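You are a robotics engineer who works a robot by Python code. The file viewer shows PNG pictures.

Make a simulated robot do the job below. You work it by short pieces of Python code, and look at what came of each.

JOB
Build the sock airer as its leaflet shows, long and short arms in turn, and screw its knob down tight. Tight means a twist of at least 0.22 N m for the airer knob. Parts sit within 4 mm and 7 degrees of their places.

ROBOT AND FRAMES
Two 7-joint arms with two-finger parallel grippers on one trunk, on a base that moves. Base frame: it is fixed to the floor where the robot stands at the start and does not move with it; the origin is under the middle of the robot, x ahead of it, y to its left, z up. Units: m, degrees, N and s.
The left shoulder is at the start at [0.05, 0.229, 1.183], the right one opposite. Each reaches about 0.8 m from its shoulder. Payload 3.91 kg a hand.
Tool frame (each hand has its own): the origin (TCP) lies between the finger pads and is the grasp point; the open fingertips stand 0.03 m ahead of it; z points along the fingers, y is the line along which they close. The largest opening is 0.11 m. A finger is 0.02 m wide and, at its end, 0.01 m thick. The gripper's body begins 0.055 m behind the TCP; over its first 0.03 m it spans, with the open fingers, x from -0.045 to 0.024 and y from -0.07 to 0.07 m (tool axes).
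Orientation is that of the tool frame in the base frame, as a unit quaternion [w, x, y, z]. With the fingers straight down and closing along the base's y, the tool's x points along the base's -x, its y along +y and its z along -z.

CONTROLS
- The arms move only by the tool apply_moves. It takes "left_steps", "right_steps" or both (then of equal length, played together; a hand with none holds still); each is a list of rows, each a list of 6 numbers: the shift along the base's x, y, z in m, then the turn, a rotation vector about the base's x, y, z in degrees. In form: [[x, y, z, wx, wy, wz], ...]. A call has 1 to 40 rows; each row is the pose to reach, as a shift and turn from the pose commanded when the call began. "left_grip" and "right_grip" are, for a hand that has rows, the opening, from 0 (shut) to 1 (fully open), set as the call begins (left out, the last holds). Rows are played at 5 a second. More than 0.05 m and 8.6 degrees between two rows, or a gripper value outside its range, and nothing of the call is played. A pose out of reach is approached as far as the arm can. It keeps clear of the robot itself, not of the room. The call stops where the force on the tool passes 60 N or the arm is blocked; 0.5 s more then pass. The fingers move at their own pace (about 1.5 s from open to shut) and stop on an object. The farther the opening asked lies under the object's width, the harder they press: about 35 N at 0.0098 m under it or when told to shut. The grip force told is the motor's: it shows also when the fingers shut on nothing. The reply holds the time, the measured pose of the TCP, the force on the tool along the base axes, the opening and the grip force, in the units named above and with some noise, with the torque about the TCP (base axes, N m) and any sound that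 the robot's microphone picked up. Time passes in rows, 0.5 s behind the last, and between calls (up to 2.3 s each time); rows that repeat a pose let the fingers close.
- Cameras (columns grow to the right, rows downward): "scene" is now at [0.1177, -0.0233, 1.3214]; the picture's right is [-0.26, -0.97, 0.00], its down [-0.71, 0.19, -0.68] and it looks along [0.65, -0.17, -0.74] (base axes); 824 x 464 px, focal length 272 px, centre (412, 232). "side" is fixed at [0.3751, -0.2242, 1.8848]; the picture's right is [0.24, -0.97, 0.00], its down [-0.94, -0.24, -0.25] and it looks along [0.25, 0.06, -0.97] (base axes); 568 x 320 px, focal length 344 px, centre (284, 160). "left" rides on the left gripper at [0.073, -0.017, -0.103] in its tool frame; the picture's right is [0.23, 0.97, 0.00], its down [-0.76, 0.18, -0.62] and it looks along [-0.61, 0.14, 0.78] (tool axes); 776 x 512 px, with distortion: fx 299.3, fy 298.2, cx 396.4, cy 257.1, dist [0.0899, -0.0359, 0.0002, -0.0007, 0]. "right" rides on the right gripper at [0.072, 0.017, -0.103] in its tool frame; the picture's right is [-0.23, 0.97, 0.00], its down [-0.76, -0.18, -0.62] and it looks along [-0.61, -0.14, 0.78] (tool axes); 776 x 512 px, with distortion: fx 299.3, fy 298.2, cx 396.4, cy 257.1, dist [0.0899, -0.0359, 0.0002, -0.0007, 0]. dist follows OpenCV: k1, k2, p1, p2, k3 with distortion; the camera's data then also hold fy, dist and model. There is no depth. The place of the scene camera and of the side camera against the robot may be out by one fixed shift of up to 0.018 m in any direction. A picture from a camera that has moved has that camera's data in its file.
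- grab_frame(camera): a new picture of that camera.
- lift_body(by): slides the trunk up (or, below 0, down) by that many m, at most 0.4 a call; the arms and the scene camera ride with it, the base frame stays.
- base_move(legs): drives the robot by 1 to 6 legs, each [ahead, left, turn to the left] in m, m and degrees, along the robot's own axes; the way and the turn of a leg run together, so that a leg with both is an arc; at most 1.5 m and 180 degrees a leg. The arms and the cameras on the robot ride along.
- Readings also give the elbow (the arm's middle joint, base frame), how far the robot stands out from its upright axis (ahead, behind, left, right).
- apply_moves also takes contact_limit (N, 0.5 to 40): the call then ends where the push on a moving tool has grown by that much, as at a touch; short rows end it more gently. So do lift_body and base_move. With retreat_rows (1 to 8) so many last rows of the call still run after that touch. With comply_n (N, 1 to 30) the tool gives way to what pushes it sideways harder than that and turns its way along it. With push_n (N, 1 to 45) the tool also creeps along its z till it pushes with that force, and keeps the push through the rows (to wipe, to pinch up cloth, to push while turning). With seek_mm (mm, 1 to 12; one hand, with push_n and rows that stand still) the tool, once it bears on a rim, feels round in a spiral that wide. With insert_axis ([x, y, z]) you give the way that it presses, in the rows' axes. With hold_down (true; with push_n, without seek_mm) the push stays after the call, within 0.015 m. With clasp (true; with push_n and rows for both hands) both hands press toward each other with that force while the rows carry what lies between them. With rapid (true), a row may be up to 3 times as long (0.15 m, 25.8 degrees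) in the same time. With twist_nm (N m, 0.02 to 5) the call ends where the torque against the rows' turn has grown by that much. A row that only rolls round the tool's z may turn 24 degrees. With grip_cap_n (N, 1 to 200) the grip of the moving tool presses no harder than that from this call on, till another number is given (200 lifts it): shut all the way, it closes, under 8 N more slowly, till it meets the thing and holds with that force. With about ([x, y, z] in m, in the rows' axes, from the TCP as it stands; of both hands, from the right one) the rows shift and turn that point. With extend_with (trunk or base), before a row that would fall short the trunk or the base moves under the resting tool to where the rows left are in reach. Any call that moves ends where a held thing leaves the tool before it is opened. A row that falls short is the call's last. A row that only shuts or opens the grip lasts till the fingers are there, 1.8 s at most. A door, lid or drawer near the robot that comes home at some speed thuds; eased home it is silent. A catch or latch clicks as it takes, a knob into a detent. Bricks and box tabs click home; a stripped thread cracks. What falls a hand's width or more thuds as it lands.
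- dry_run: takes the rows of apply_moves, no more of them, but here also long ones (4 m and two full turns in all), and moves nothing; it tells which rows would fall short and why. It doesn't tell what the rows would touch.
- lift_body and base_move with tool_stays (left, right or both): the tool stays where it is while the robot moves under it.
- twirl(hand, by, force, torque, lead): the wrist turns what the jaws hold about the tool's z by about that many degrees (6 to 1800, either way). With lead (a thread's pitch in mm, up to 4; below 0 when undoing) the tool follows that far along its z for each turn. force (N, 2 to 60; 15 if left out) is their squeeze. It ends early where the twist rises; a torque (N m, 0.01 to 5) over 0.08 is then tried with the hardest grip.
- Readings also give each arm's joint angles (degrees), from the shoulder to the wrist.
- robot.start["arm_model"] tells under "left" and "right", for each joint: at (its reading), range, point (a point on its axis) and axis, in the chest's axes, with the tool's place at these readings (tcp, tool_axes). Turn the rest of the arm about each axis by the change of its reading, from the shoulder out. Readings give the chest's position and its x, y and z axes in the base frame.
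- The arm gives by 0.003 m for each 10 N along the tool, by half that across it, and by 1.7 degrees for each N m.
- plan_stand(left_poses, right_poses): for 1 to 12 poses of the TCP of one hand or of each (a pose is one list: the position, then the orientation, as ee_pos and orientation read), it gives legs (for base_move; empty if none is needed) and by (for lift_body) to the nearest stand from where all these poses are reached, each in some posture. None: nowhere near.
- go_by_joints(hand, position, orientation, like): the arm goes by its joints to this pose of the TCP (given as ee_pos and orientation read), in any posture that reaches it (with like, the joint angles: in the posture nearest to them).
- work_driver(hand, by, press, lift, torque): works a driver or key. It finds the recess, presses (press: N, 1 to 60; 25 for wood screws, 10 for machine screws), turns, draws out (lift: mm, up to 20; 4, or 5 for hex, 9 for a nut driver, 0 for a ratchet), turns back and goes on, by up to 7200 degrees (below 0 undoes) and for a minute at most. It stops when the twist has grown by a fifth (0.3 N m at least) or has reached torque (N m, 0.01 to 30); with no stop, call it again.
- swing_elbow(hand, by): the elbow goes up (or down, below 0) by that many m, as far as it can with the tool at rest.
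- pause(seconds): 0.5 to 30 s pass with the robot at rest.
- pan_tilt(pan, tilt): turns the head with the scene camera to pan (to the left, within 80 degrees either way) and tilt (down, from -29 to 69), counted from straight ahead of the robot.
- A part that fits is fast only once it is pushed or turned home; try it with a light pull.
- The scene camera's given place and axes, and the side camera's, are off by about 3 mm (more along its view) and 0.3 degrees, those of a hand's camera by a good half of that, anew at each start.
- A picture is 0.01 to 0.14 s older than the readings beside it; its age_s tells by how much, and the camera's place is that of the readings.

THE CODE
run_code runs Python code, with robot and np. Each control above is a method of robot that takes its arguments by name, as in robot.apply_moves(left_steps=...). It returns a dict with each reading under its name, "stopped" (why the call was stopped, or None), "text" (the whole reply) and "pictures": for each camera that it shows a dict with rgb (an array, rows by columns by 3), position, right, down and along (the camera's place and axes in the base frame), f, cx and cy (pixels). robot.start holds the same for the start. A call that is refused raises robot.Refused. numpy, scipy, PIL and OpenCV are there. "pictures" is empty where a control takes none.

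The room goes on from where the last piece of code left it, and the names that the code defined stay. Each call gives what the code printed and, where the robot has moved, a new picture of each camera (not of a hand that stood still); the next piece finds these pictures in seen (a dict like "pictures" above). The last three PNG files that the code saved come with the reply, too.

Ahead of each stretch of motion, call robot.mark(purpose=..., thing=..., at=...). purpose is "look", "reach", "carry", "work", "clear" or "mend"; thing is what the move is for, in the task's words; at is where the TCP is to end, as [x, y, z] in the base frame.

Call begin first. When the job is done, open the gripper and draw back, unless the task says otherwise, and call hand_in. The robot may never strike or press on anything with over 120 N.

Request:
begin()

```text
The code runs in /workdir/runs/start0.
time: 0.0
left_ee_pos: [0.494, 0.0477, 1.0728]
left_orientation: [0.0, 0.0, 1.0, -0.001]
left_force: [1.3, 0.3, 0.2]
left_ft_torque: [0.02, -0.01, -0.03]
left_width: 0.11
left_gripper_force: 0.0
left_joint angles: [100.9, 18.3, -91.0, 82.3, -80.1, 93.7, -115.7]
left_elbow: [0.3478, 0.3028, 1.2412]
right_ee_pos: [0.3631, -0.3946, 1.0935]
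right_orientation: [-0.001, 0.0, 1.0, -0.001]
right_force: [-0.4, 0.8, -0.1]
right_ft_torque: [0.02, 0.02, -0.03]
right_width: 0.1098
right_gripper_force: 0.1
right_joint angles: [-8.1, 113.0, 13.0, 113.4, -67.5, 84.7, -153.3]
right_elbow: [0.0858, -0.5141, 1.3029]
trunk travel left (down, up): [-0.403, 0.1]
robot x, y, heading: [-0.003, 0.0005, 0.0]
stands out: [0.538, 0.295, 0.367, 0.584]
chest position: [0.0004, -0.0003, 1.1842]
chest axes: [[1.0, 0.0, 0.0], [0.0, 1.0, 0.0], [0.0, 0.0, 1.0]]
head pan, tilt: [-14.8, 47.5]
at 0 s; pictures: scene, right, left, side
```

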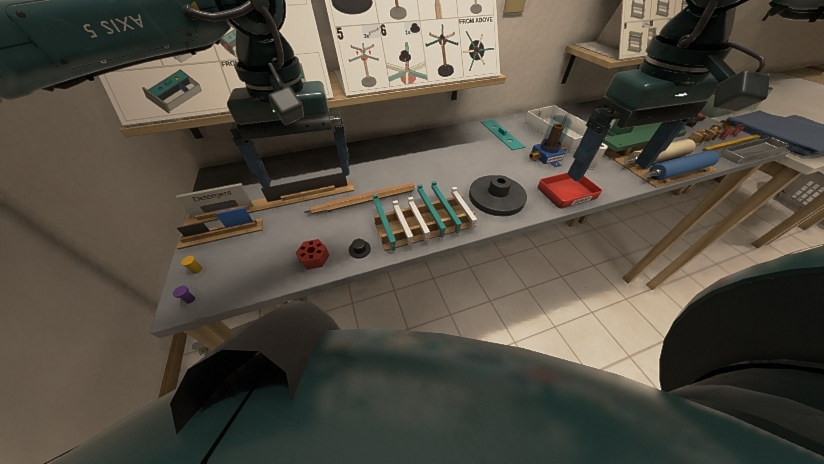

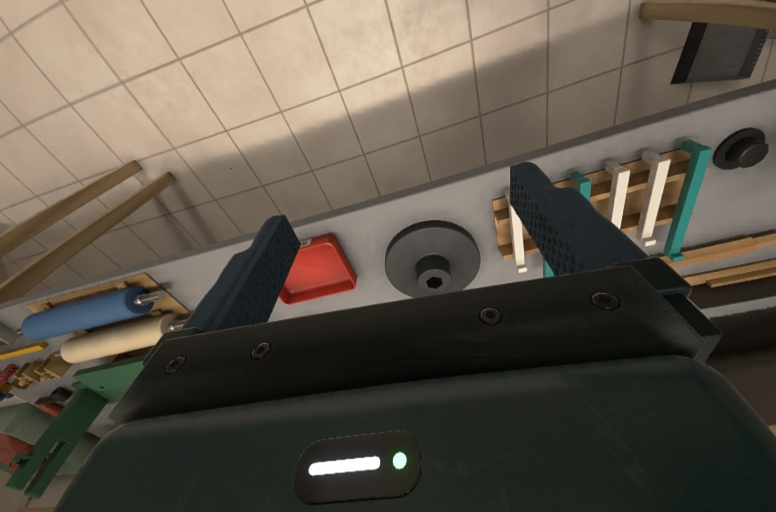

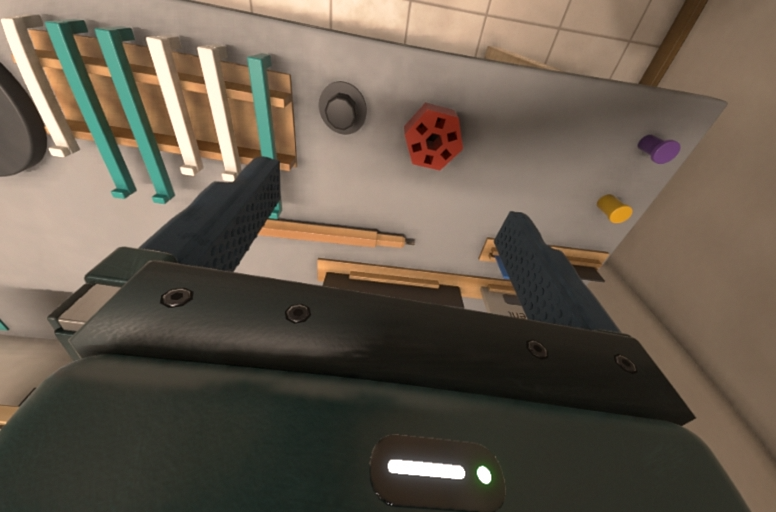

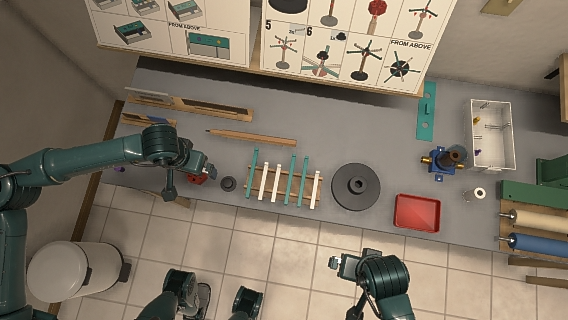

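```python
from PIL import Image
import cv2
print(robot.start.keys())
for k,v in robot.start.items():
    if k not in('pictures','text'): print(k,v)
P=robot.start['pictures']
for c in P: print(c,{k:v for k,v in P[c].items() if k!='rgb'})
def crop(p,box,s,name):
    im=Image.fromarray(p['rgb']).crop(box); im=im.resize((int(im.width*s),int(im.height*s)),Image.BICUBIC); im.save(name)
crop(P['scene'],(310,0,530,110),6,'a.png')
crop(P['side'],(240,0,460,110),6,'b.png')
crop(P['scene'],(270,150,550,290),5,'c.png')
```

```text
dict_keys(['stopped', 'text', 'time', 'left_ee_pos', 'left_orientation', 'left_force', 'left_ft_torque', 'left_width', 'left_gripper_force', 'left_joint angles', 'left_elbow', 'right_ee_pos', 'right_orientation', 'right_force', 'right_ft_torque', 'right_width', 'right_gripper_force', 'right_joint angles', 'right_elbow', 'trunk travel left (down, up)', 'robot x, y, heading', 'stands out', 'chest position', 'chest axes', 'head pan, tilt', 'pictures', 'arm_model'])
stopped None
time 0.0
left_ee_pos [0.494, 0.0477, 1.0728]
left_orientation [0.0, 0.0, 1.0, -0.001]
left_force [1.3, 0.3, 0.2]
left_ft_torque [0.02, -0.01, -0.03]
left_width 0.11
left_gripper_force 0.0
left_joint angles [100.9, 18.3, -91.0, 82.3, -80.1, 93.7, -115.7]
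left_elbow [0.3478, 0.3028, 1.2412]
right_ee_pos [0.3631, -0.3946, 1.0935]
right_orientation [-0.001, 0.0, 1.0, -0.001]
right_force [-0.4, 0.8, -0.1]
right_ft_torque [0.02, 0.02, -0.03]
right_width 0.1098
right_gripper_force 0.1
right_joint angles [-8.1, 113.0, 13.0, 113.4, -67.5, 84.7, -153.3]
right_elbow [0.0858, -0.5141, 1.3029]
trunk travel left (down, up) [-0.403, 0.1]
robot x, y, heading [-0.003, 0.0005, 0.0]
stands out [0.538, 0.295, 0.367, 0.584]
chest position [0.0004, -0.0003, 1.1842]
chest axes [[1.0, 0.0, 0.0], [0.0, 1.0, 0.0], [0.0, 0.0, 1.0]]
head pan, tilt [-14.8, 47.5]
arm_model {'left': {'at': [100.94, 18.32, -91.04, 82.34, -80.06, 93.73, -115.74], 'range': [[-66.0, 170.0], [-23.0, 147.0], [-147.0, 147.0], [2.0, 144.0], [-164.0, 164.0], [-115.0, 115.0], [-172.0, 172.0]], 'point': [[0.05, 0.1646, 0.0], [0.05, 0.229, 0.0], [0.1367, 0.2582, 0.0167], [0.3452, 0.3074, 0.0567], [0.4044, 0.2299, 0.0664], [0.4929, 0.0466, 0.0797], [0.4929, 0.0466, 0.0247]], 'axis': [[0.0, -1.0, 0.0], [-0.1897, 0.0, 0.9818], [-0.9321, -0.3143, -0.1801], [0.1841, 0.0173, -0.9828], [-0.4334, 0.8988, -0.0654], [0.9007, 0.4344, 0.0006], [-0.0007, 0.0, 1.0]], 'slides': [False, False, False, False, False, False, False], 'tcp': [0.493, 0.0466, -0.1103], 'tool_axes': [[-1.0, -0.0001, -0.0007], [-0.0001, 1.0, 0.0], [0.0007, 0.0, -1.0]]}, 'right': {'at': [-8.12, 112.98, 13.04, 113.43, -67.46, 84.75, -153.32], 'range': [[-66.0, 170.0], [-23.0, 147.0], [-147.0, 147.0], [2.0, 144.0], [-164.0, 164.0], [-115.0, 115.0], [-172.0, 172.0]], 'point': [[0.05, -0.1646, 0.0], [0.05, -0.229, 0.0], [0.0551, -0.3146, 0.0359], [0.087, -0.5126, 0.1212], [0.1813, -0.4859, 0.12], [0.3629, -0.3948, 0.1014], [0.3629, -0.3948, 0.0464]], 'axis': [[0.0, -1.0, 0.0], [-0.99, 0.0, 0.1413], [0.0552, -0.9207, 0.3865],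 [-0.0966, 0.3803, 0.9198], [0.8899, 0.4469, -0.0913], [-0.4487, 0.8937, 0.0001], [0.0001, 0.0002, -1.0]], 'slides': [False, False, False, False, False, False, False], 'tcp': [0.3629, -0.3947, -0.0886], 'tool_axes': [[-1.0, 0.0003, -0.0001], [0.0003, 1.0, 0.0002], [0.0001, 0.0002, -1.0]]}}
scene {'position': array([ 0.1177, -0.0233,  1.3214]), 'right': array([-0.2553, -0.9669,  0.    ]), 'down': array([-0.7131,  0.1883, -0.6753]), 'along': array([ 0.6529, -0.1724, -0.7376]), 'f': 272.2, 'cx': 412.0, 'cy': 232.0, 'age_s': 0.035}
right {'position': array([ 0.2903, -0.3768,  1.1973]), 'right': array([0.2277, 0.9737, 0.001 ]), 'down': array([ 0.7616, -0.1787,  0.623 ]), 'along': array([ 0.6068, -0.141 , -0.7823]), 'f': 299.3, 'cx': 396.4, 'cy': 257.1, 'fy': 298.2, 'dist': array([ 0.0899, -0.0359,  0.0002, -0.0007,  0.    ]), 'model': 'radial', 'age_s': 0.052}
left {'position': array([0.4192, 0.0297, 1.1748]), 'right': array([-0.2271,  0.9738, -0.0012]), 'down': array([0.761 , 0.1783, 0.6236]), 'along': array([ 0.6075,  0.1408, -0.7817]), 'f': 299.3, 'cx': 396.4, 'cy': 257.1, 'fy': 298.2, 'dist': array([ 0.0899, -0.0359,  0.0002, -0.0007,  0.    ]), 'model': 'radial', 'age_s': 0.042}
side {'position': array([ 0.3751, -0.2242,  1.8848]), 'right': array([ 0.2448, -0.9696,  0.    ]), 'down': array([-0.938 , -0.2368, -0.253 ]), 'along': array([ 0.2453,  0.0619, -0.9675]), 'f': 343.7, 'cx': 284.0, 'cy': 160.0, 'age_s': 0.022}
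at 0 s; pictures: a.png, b.png, c.png
```

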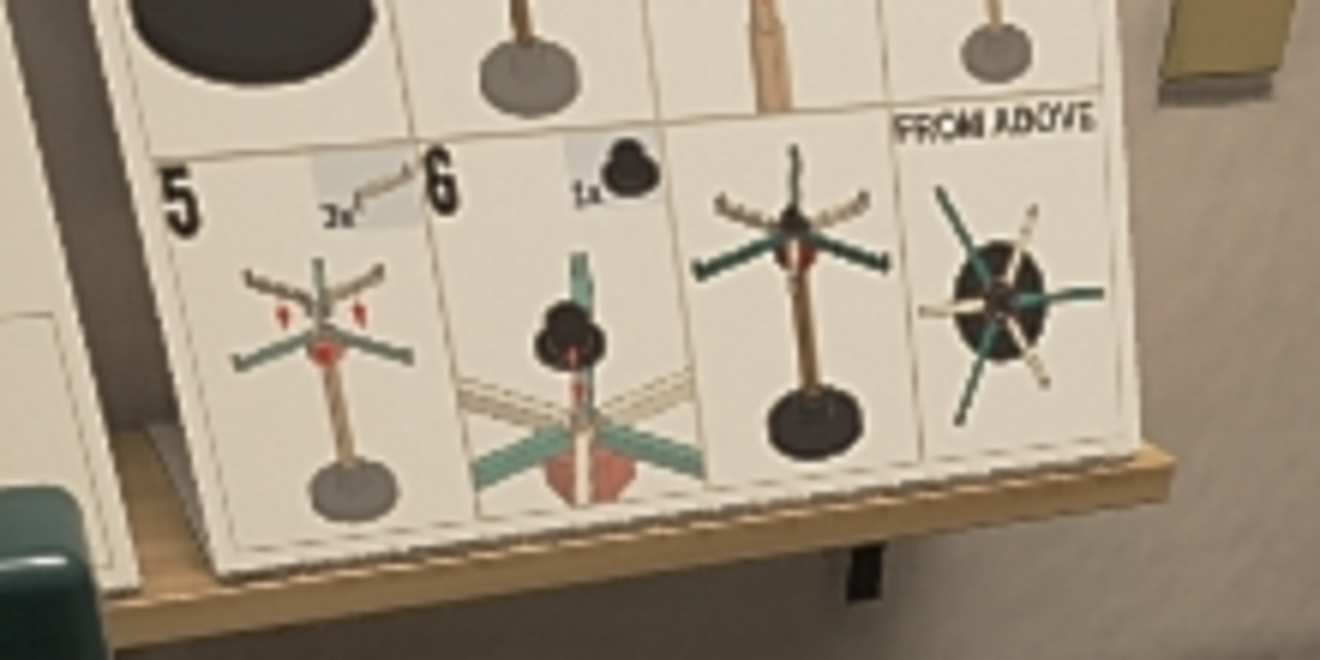

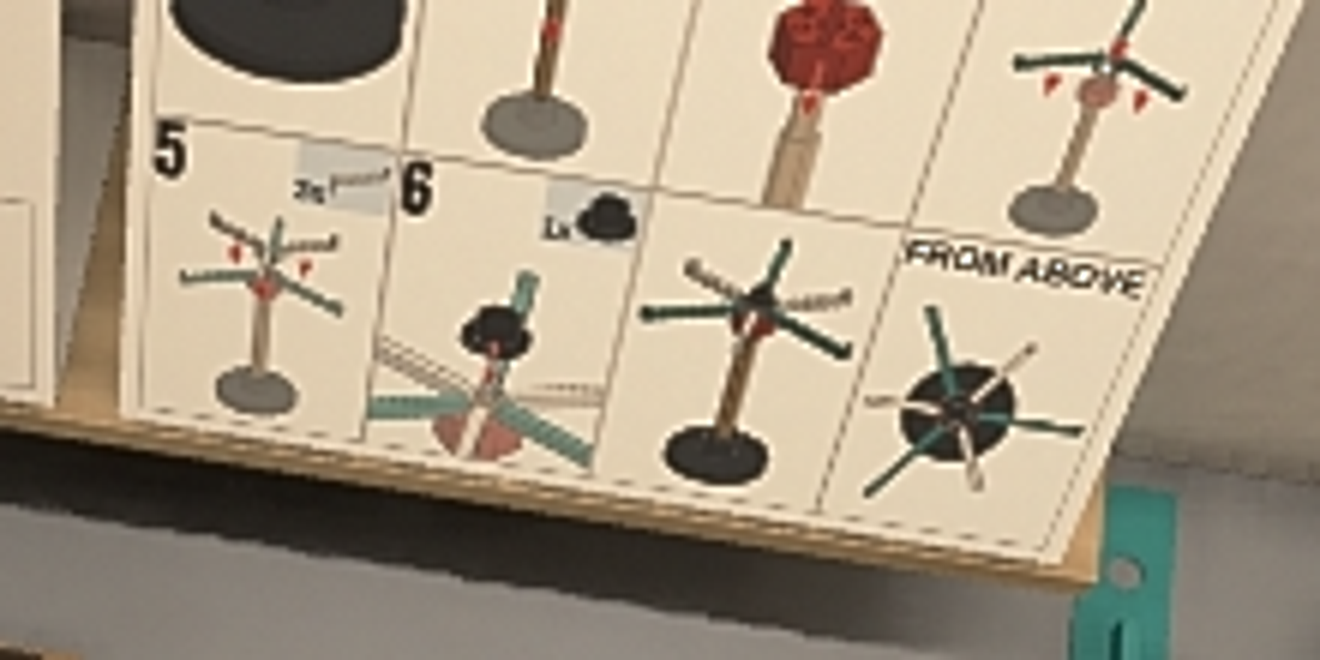

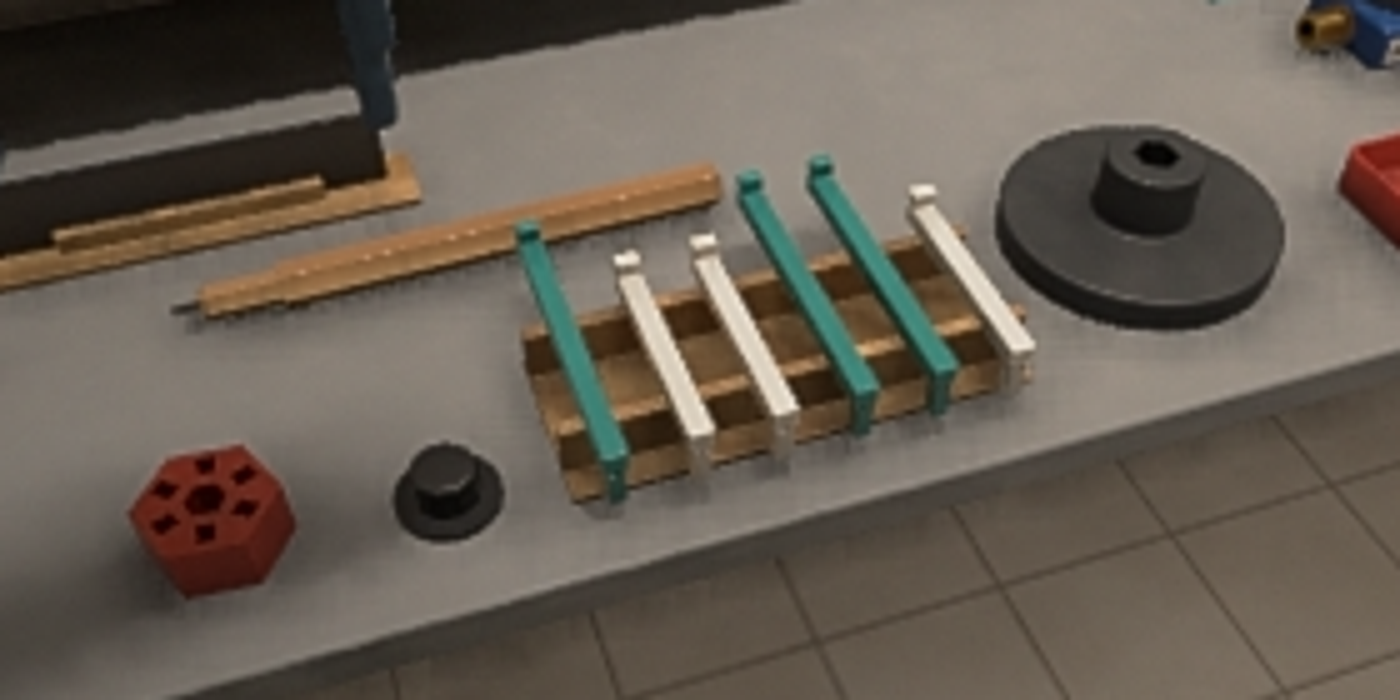

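```python
robot.mark(purpose="look", thing="leaflet", at=robot.start['right_ee_pos'])
r=robot.pan_tilt(pan=-14.8, tilt=26)
print(r['text'])
p=robot.grab_frame(camera='scene')['pictures']['scene']
crop(p,(310,50,540,250),5,'a.png')
```

```text
time: 1.2
left_ee_pos: [0.494, 0.0477, 1.0728]
left_orientation: [0.0, 0.0, 1.0, -0.001]
left_force: [0.4, 0.3, -0.2]
left_ft_torque: [0.03, -0.02, -0.03]
left_width: 0.11
left_gripper_force: 0.1
left_joint angles: [100.9, 18.3, -91.0, 82.3, -80.1, 93.7, -115.7]
left_elbow: [0.3478, 0.3028, 1.2412]
right_ee_pos: [0.3631, -0.3946, 1.0935]
right_orientation: [-0.001, 0.0, 1.0, -0.001]
right_force: [0.2, -0.9, -0.4]
right_ft_torque: [0.02, 0.01, 0.0]
right_width: 0.1098
right_gripper_force: 0.0
right_joint angles: [-8.1, 113.0, 13.0, 113.4, -67.5, 84.7, -153.3]
right_elbow: [0.0858, -0.5141, 1.3029]
trunk travel left (down, up): [-0.403, 0.1]
robot x, y, heading: [-0.003, 0.0005, 0.0]
stands out: [0.538, 0.295, 0.367, 0.584]
chest position: [0.0004, -0.0003, 1.1842]
chest axes: [[1.0, 0.0, 0.0], [0.0, 1.0, 0.0], [0.0, 0.0, 1.0]]
head pan, tilt: [-14.8, 26.0]
at 1 s; pictures: scene, side, a.png
```

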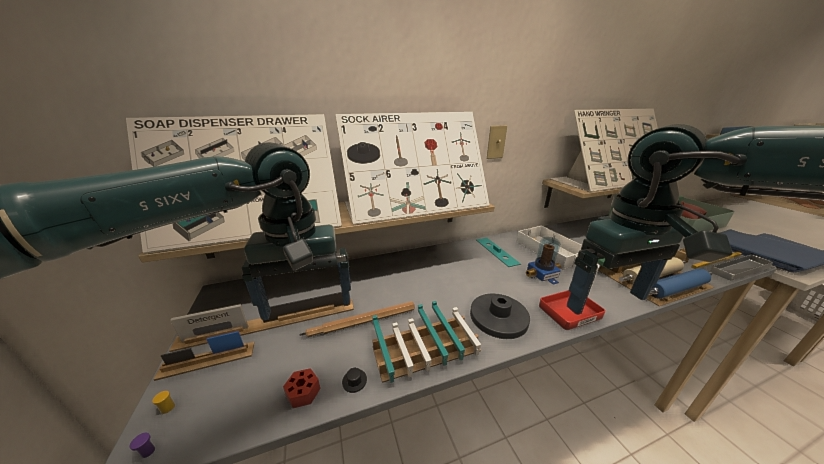

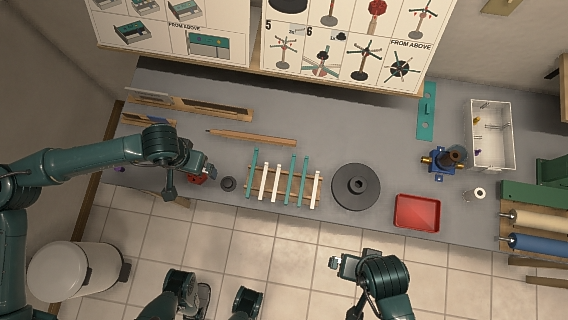

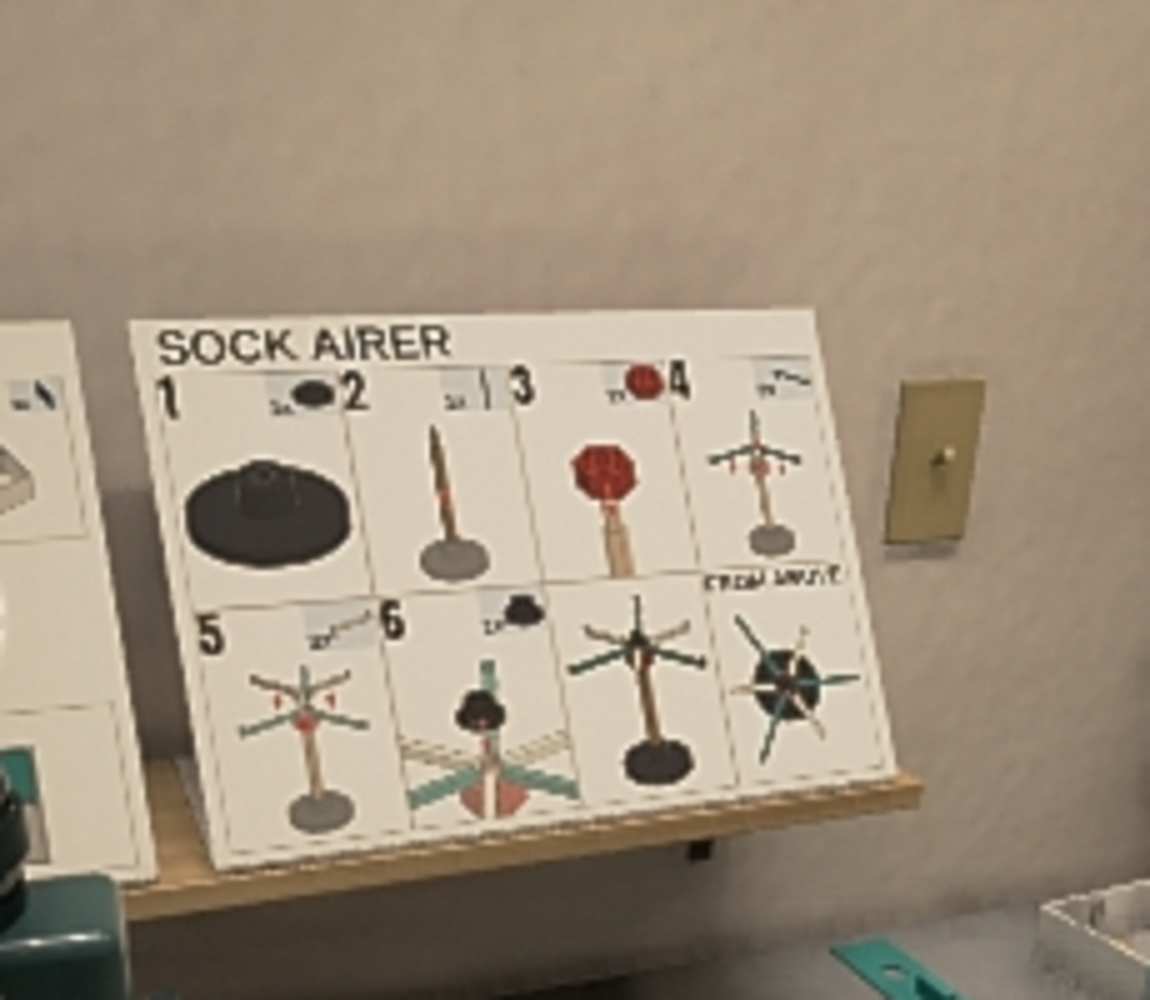

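```python
from scipy.spatial.transform import Rotation as Rot, Slerp
from scipy.optimize import least_squares
def avg(cam,n=6):
    ps=[robot.grab_frame(camera=cam)['pictures'][cam] for _ in range(n)]
    p=dict(ps[-1]); p['rgb']=np.clip(np.mean([q['rgb'].astype(float) for q in ps],0)+.5,0,255).astype(np.uint8); return p
def KD(p):
    K=np.array([[p['f'],0,p['cx']],[0,p.get('fy',p['f']),p['cy']],[0,0,1.]]); return K,np.array(p.get('dist',np.zeros(5)),float)
def Rc(p):
    M=np.array([p['right'],p['down'],p['along']],float); u,s,vt=np.linalg.svd(M); return u@vt
def proj(p,X):
    X=np.atleast_2d(np.array(X,float)); K,D=KD(p)
    c=(X-p['position'])@Rc(p).T
    x=c[:,0]/c[:,2]; y=c[:,1]/c[:,2]; r2=x*x+y*y; k=1+D[0]*r2+D[1]*r2*r2+D[4]*r2**3
    xd=x*k+2*D[2]*x*y+D[3]*(r2+2*x*x); yd=y*k+D[2]*(r2+2*y*y)+2*D[3]*x*y
    return np.stack([K[0,0]*xd+K[0,2],K[1,1]*yd+K[1,2]],1)
def ray(p,uv):
    K,D=KD(p); n=cv2.undistortPointsIter(np.array(uv,float).reshape(-1,1,2),K,D,None,None,(3,50,1e-10)).reshape(-1,2)
    d=np.c_[n,np.ones(len(n))]@Rc(p); return d/np.linalg.norm(d,axis=1,keepdims=True)
def onz(p,uv,z):
    d=ray(p,uv); t=(z-p['position'][2])/d[:,2]; return p['position']+d*t[:,None]
def tri(obs):
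    A=np.zeros((3,3));b=np.zeros(3)
    for p,uv in obs:
        d=ray(p,uv)[0]; M=np.eye(3)-np.outer(d,d); A+=M; b+=M@p['position']
    X=np.linalg.solve(A,b); return X,[np.round(proj(p,X)[0]-uv,1) for p,uv in obs]
def zoom(p,box,s,name,pts=None,lines=None,gamma=1.0,grid=10):
    x0,y0,x1,y1=box
    a=p['rgb'][y0:y1,x0:x1].astype(np.float32)
    a=255*(a/255)**gamma
    a=np.clip(cv2.resize(a,None,fx=s,fy=s,interpolation=cv2.INTER_CUBIC),0,255).astype(np.uint8).copy()
    f=lambda q:(int(round(((q[0]-x0+.5)*s-.5)*16)),int(round(((q[1]-y0+.5)*s-.5)*16)))
    if grid:
        for x in range(-(-x0//grid)*grid,x1,grid):
            X=f((x,0))[0]//16; cv2.line(a,(X,0),(X,8),(255,255,0),1); cv2.putText(a,str(x),(X-12,20),0,.4,(255,255,0),1)
        for y in range(-(-y0//grid)*grid,y1,grid):
            Y=f((0,y))[1]//16; cv2.line(a,(0,Y),(8,Y),(255,255,0),1); cv2.putText(a,str(y),(10,Y+4),0,.4,(255,255,0),1)
    if lines is not None:
        for L in lines:
            for i in range(len(L)-1): cv2.line(a,f(L[i]),f(L[i+1]),(0,255,0),1,cv2.LINE_AA,4)
    if pts is not None:
        for q in pts: cv2.circle(a,f(q),32,(255,0,255),-1,cv2.LINE_AA,4)
    Image.fromarray(a).save(name)
np.set_printoptions(precision=4,suppress=True)
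S0=P['scene']; S1=avg('scene'); L0=avg('left'); R0=avg('right'); D0=avg('side')
zoom(S1,(330,105,500,230),8,'a.png',grid=0)
zoom(L0,(300,60,490,270),6,'b.png',gamma=.8)
zoom(R0,(370,200,500,310),9,'c.png',gamma=.7)
```

```text
at 1 s; pictures: a.png, b.png, c.png
```

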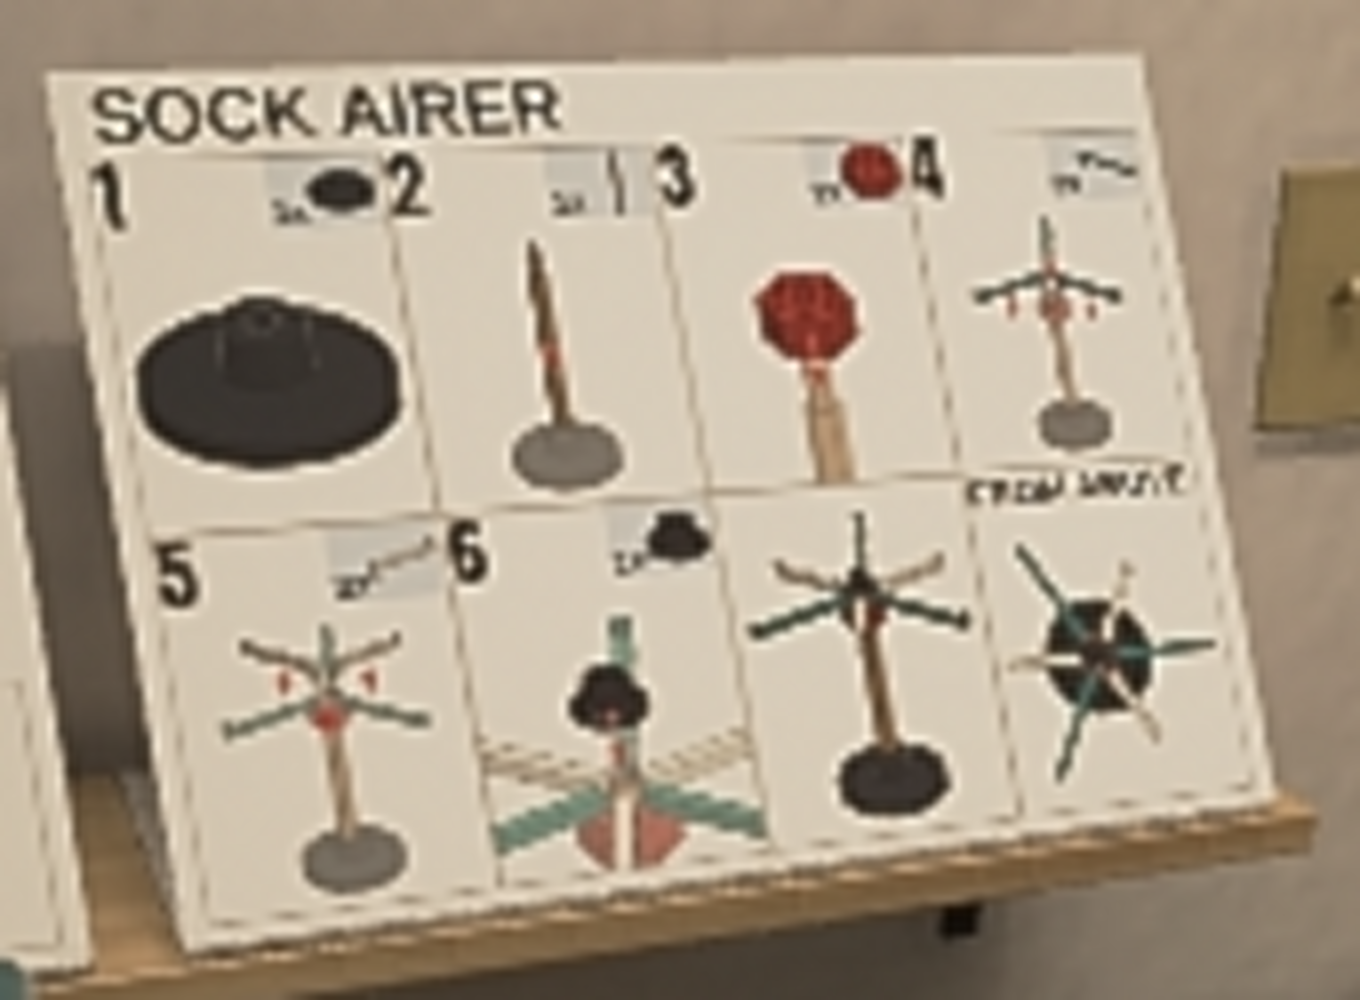

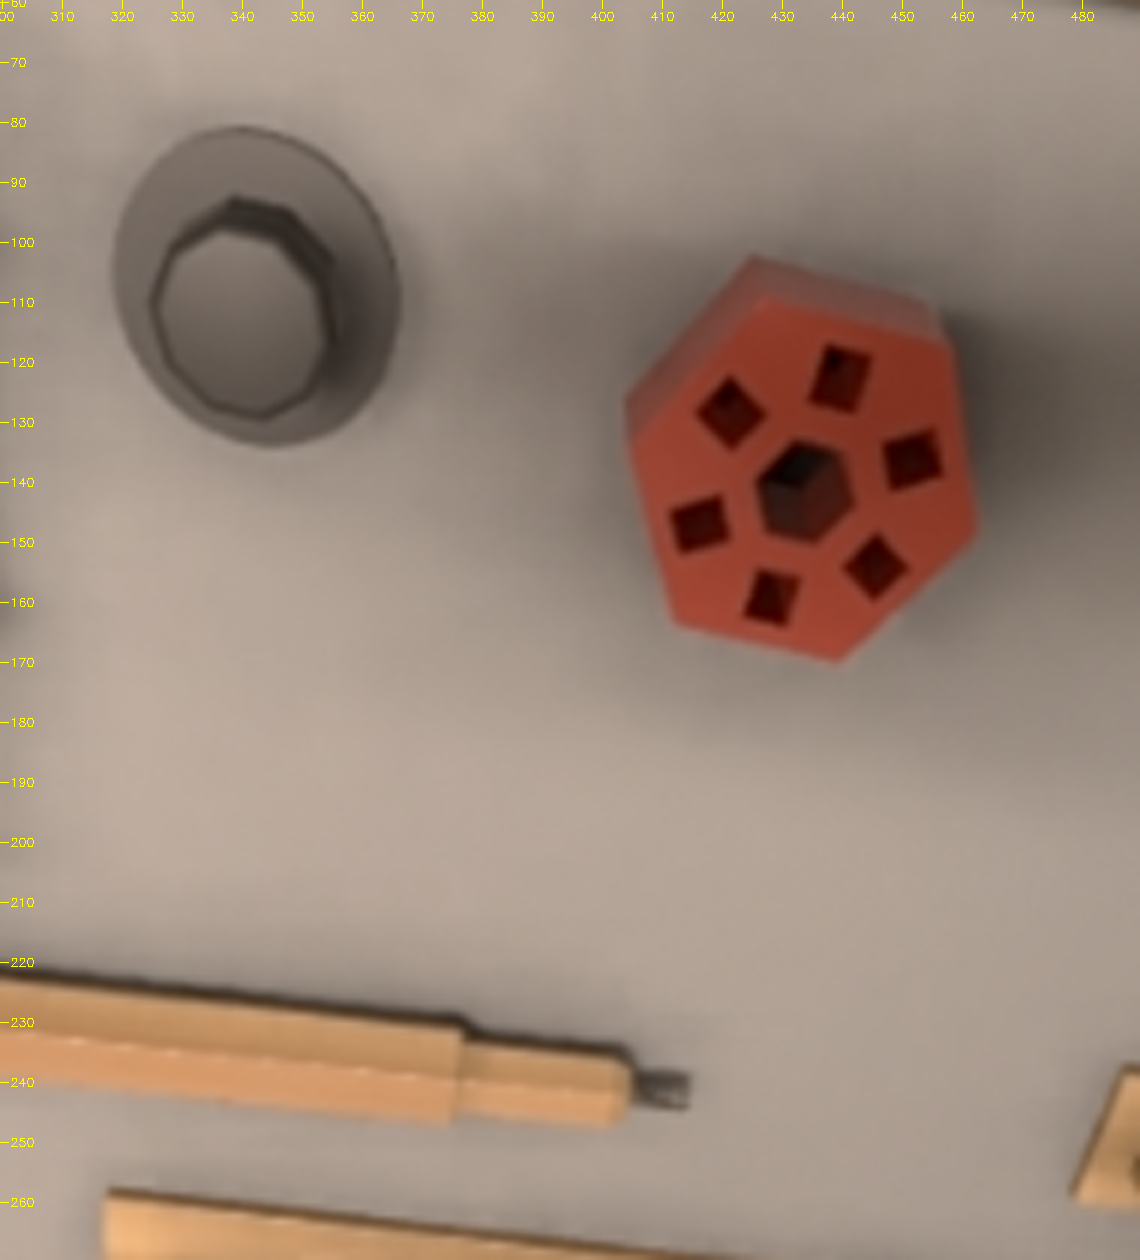

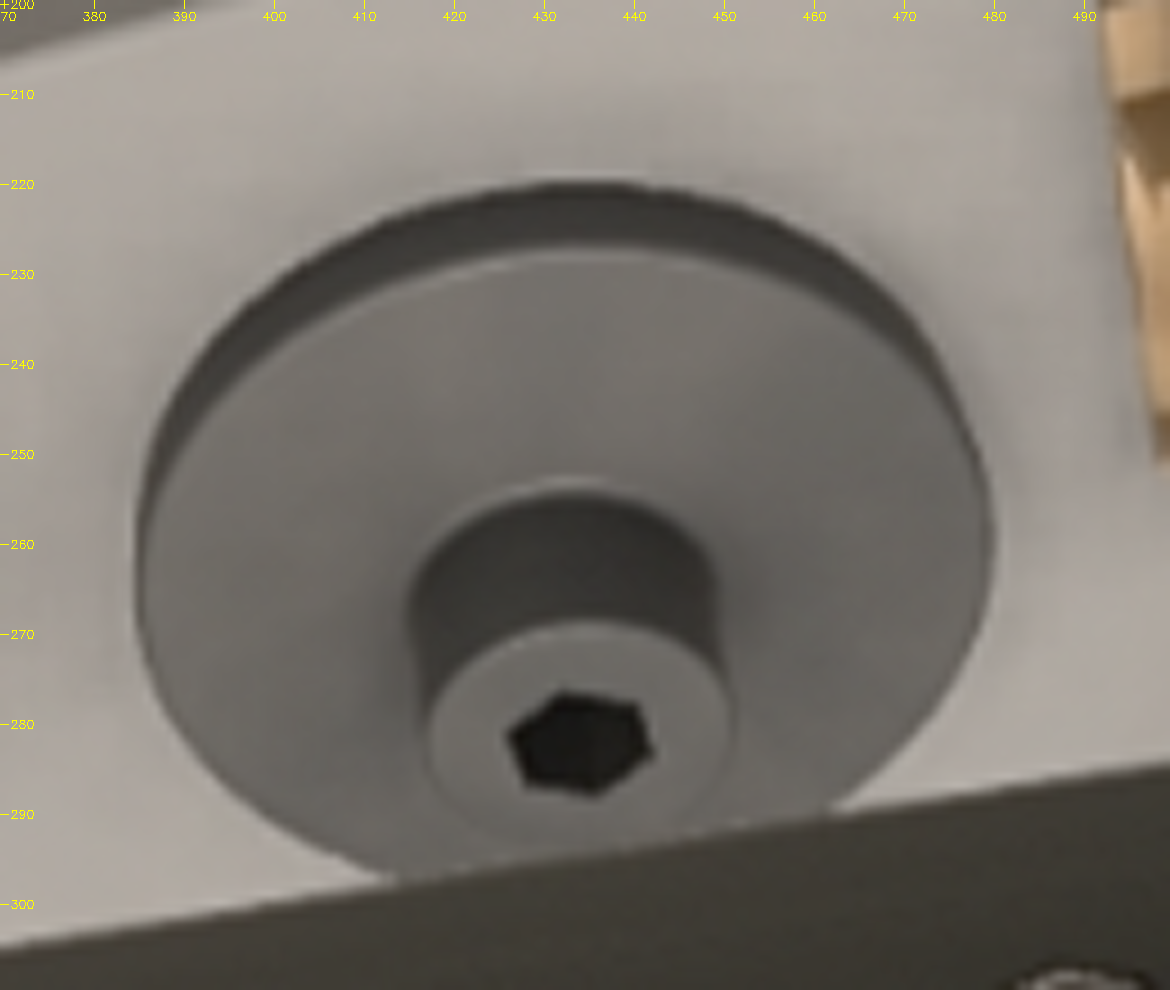

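```python
zoom(L0,(0,0,320,250),4,'a.png',grid=20)
zoom(R0,(480,110,776,300),5,'b.png',grid=20)
zoom(S1,(270,280,540,420),6,'c.png',grid=20,gamma=.8)
```

```text
at 1 s; pictures: a.png, b.png, c.png
```

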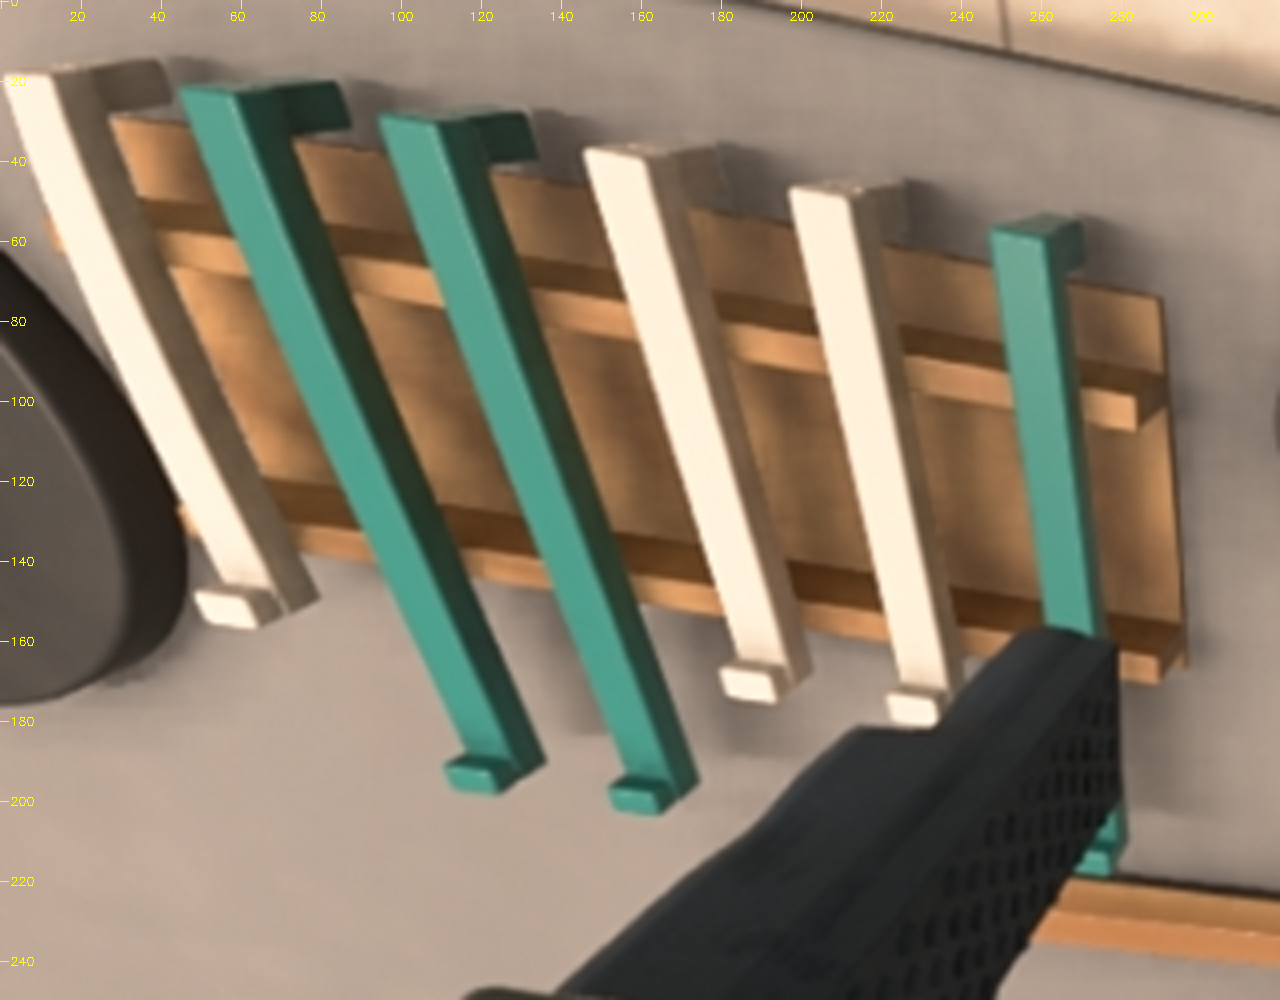

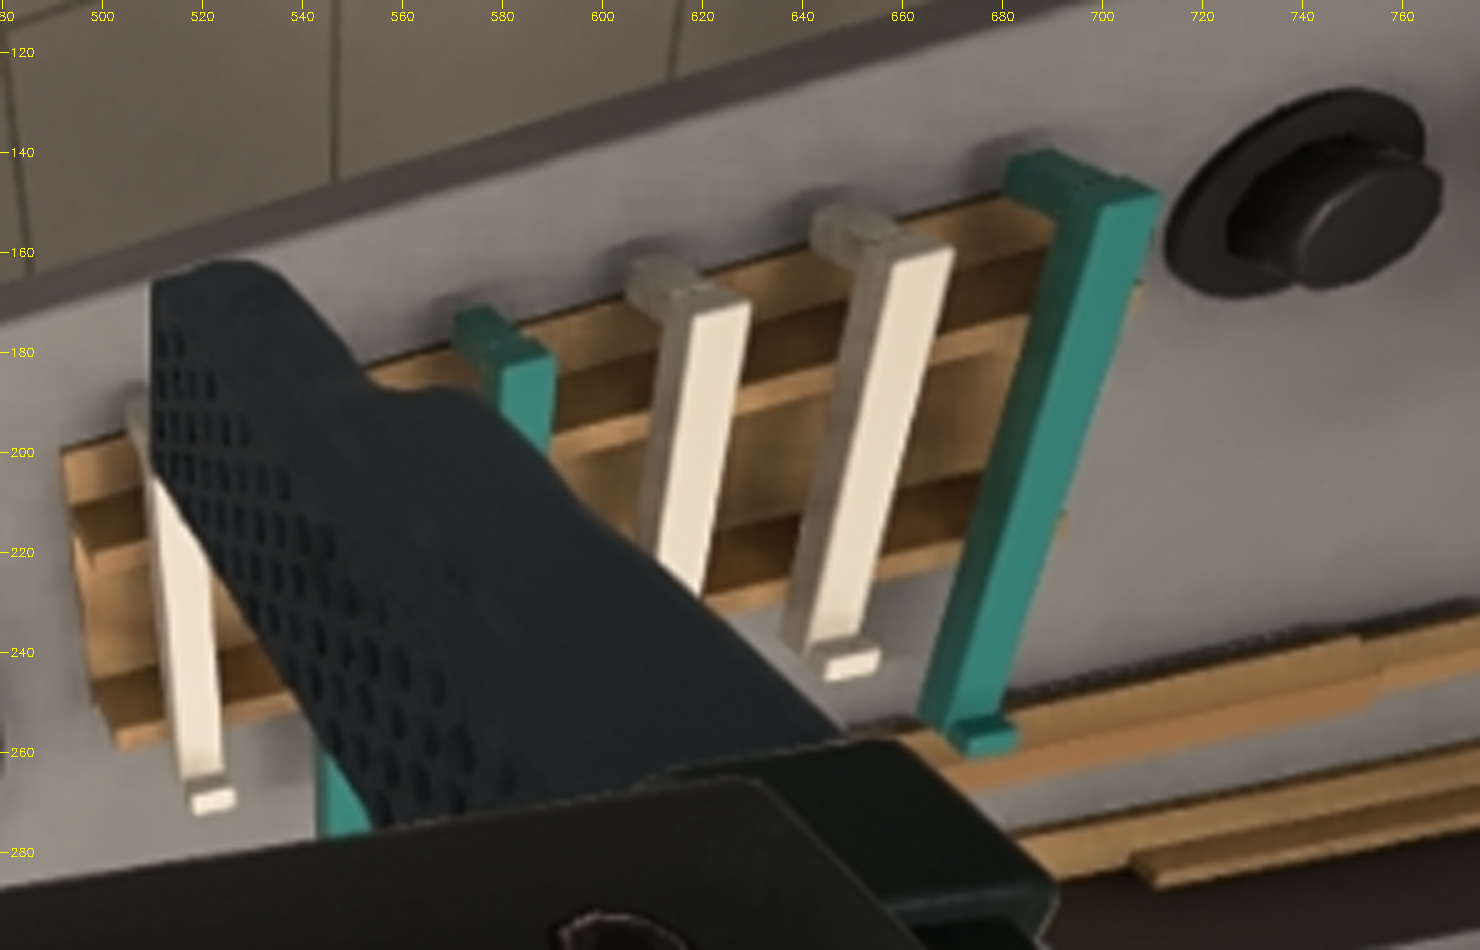

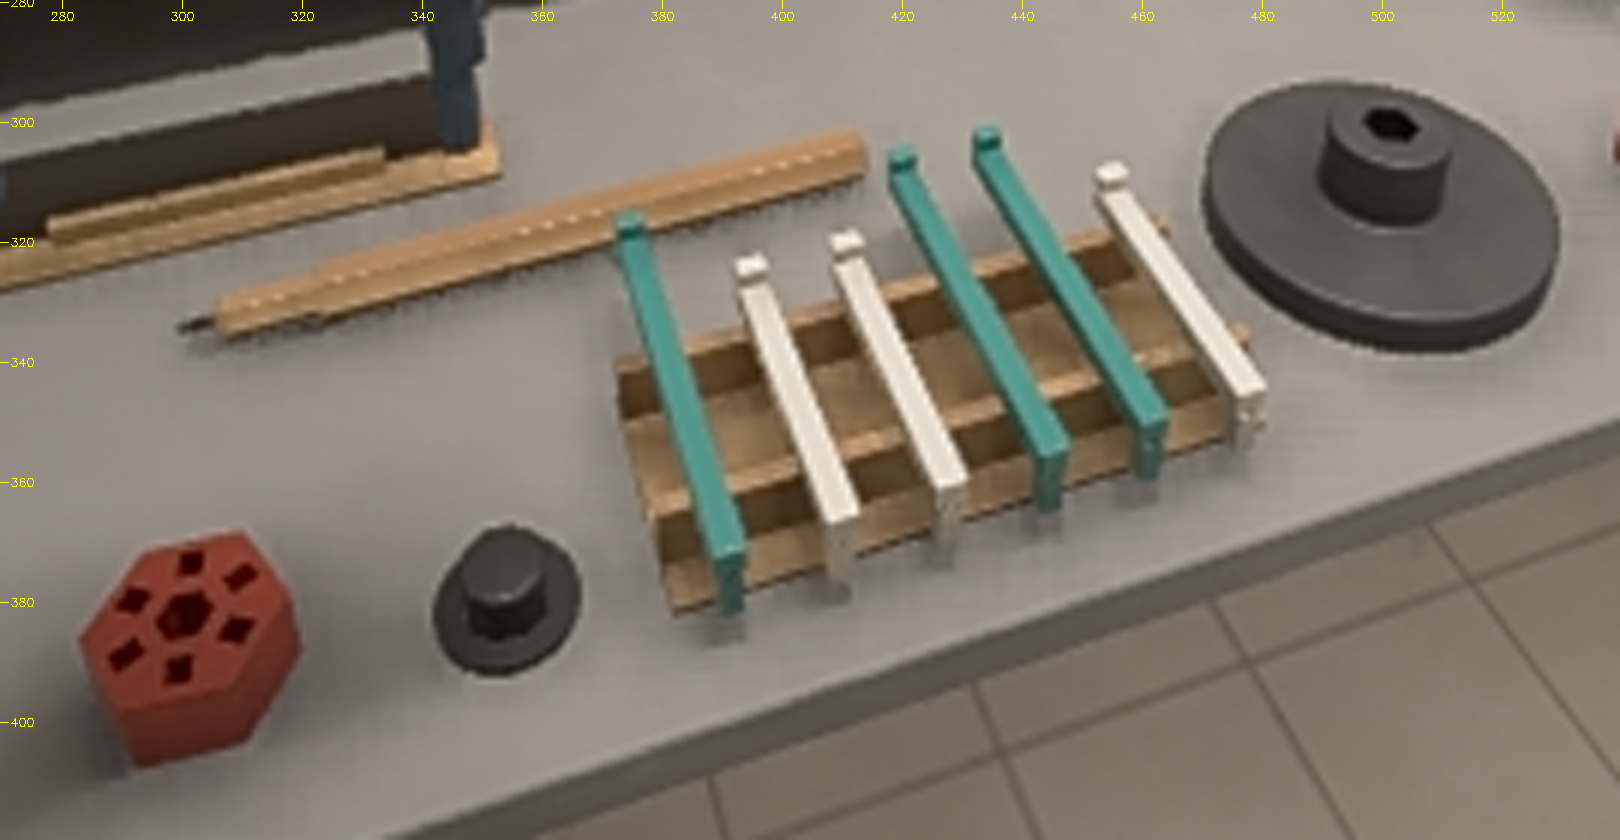

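```python
zoom(D0,(180,115,400,225),7,'a.png',grid=10,gamma=.8)
zoom(S0,(280,160,540,280),6,'b.png',grid=10,gamma=.8)
```

```text
at 1 s; pictures: a.png, b.png
```

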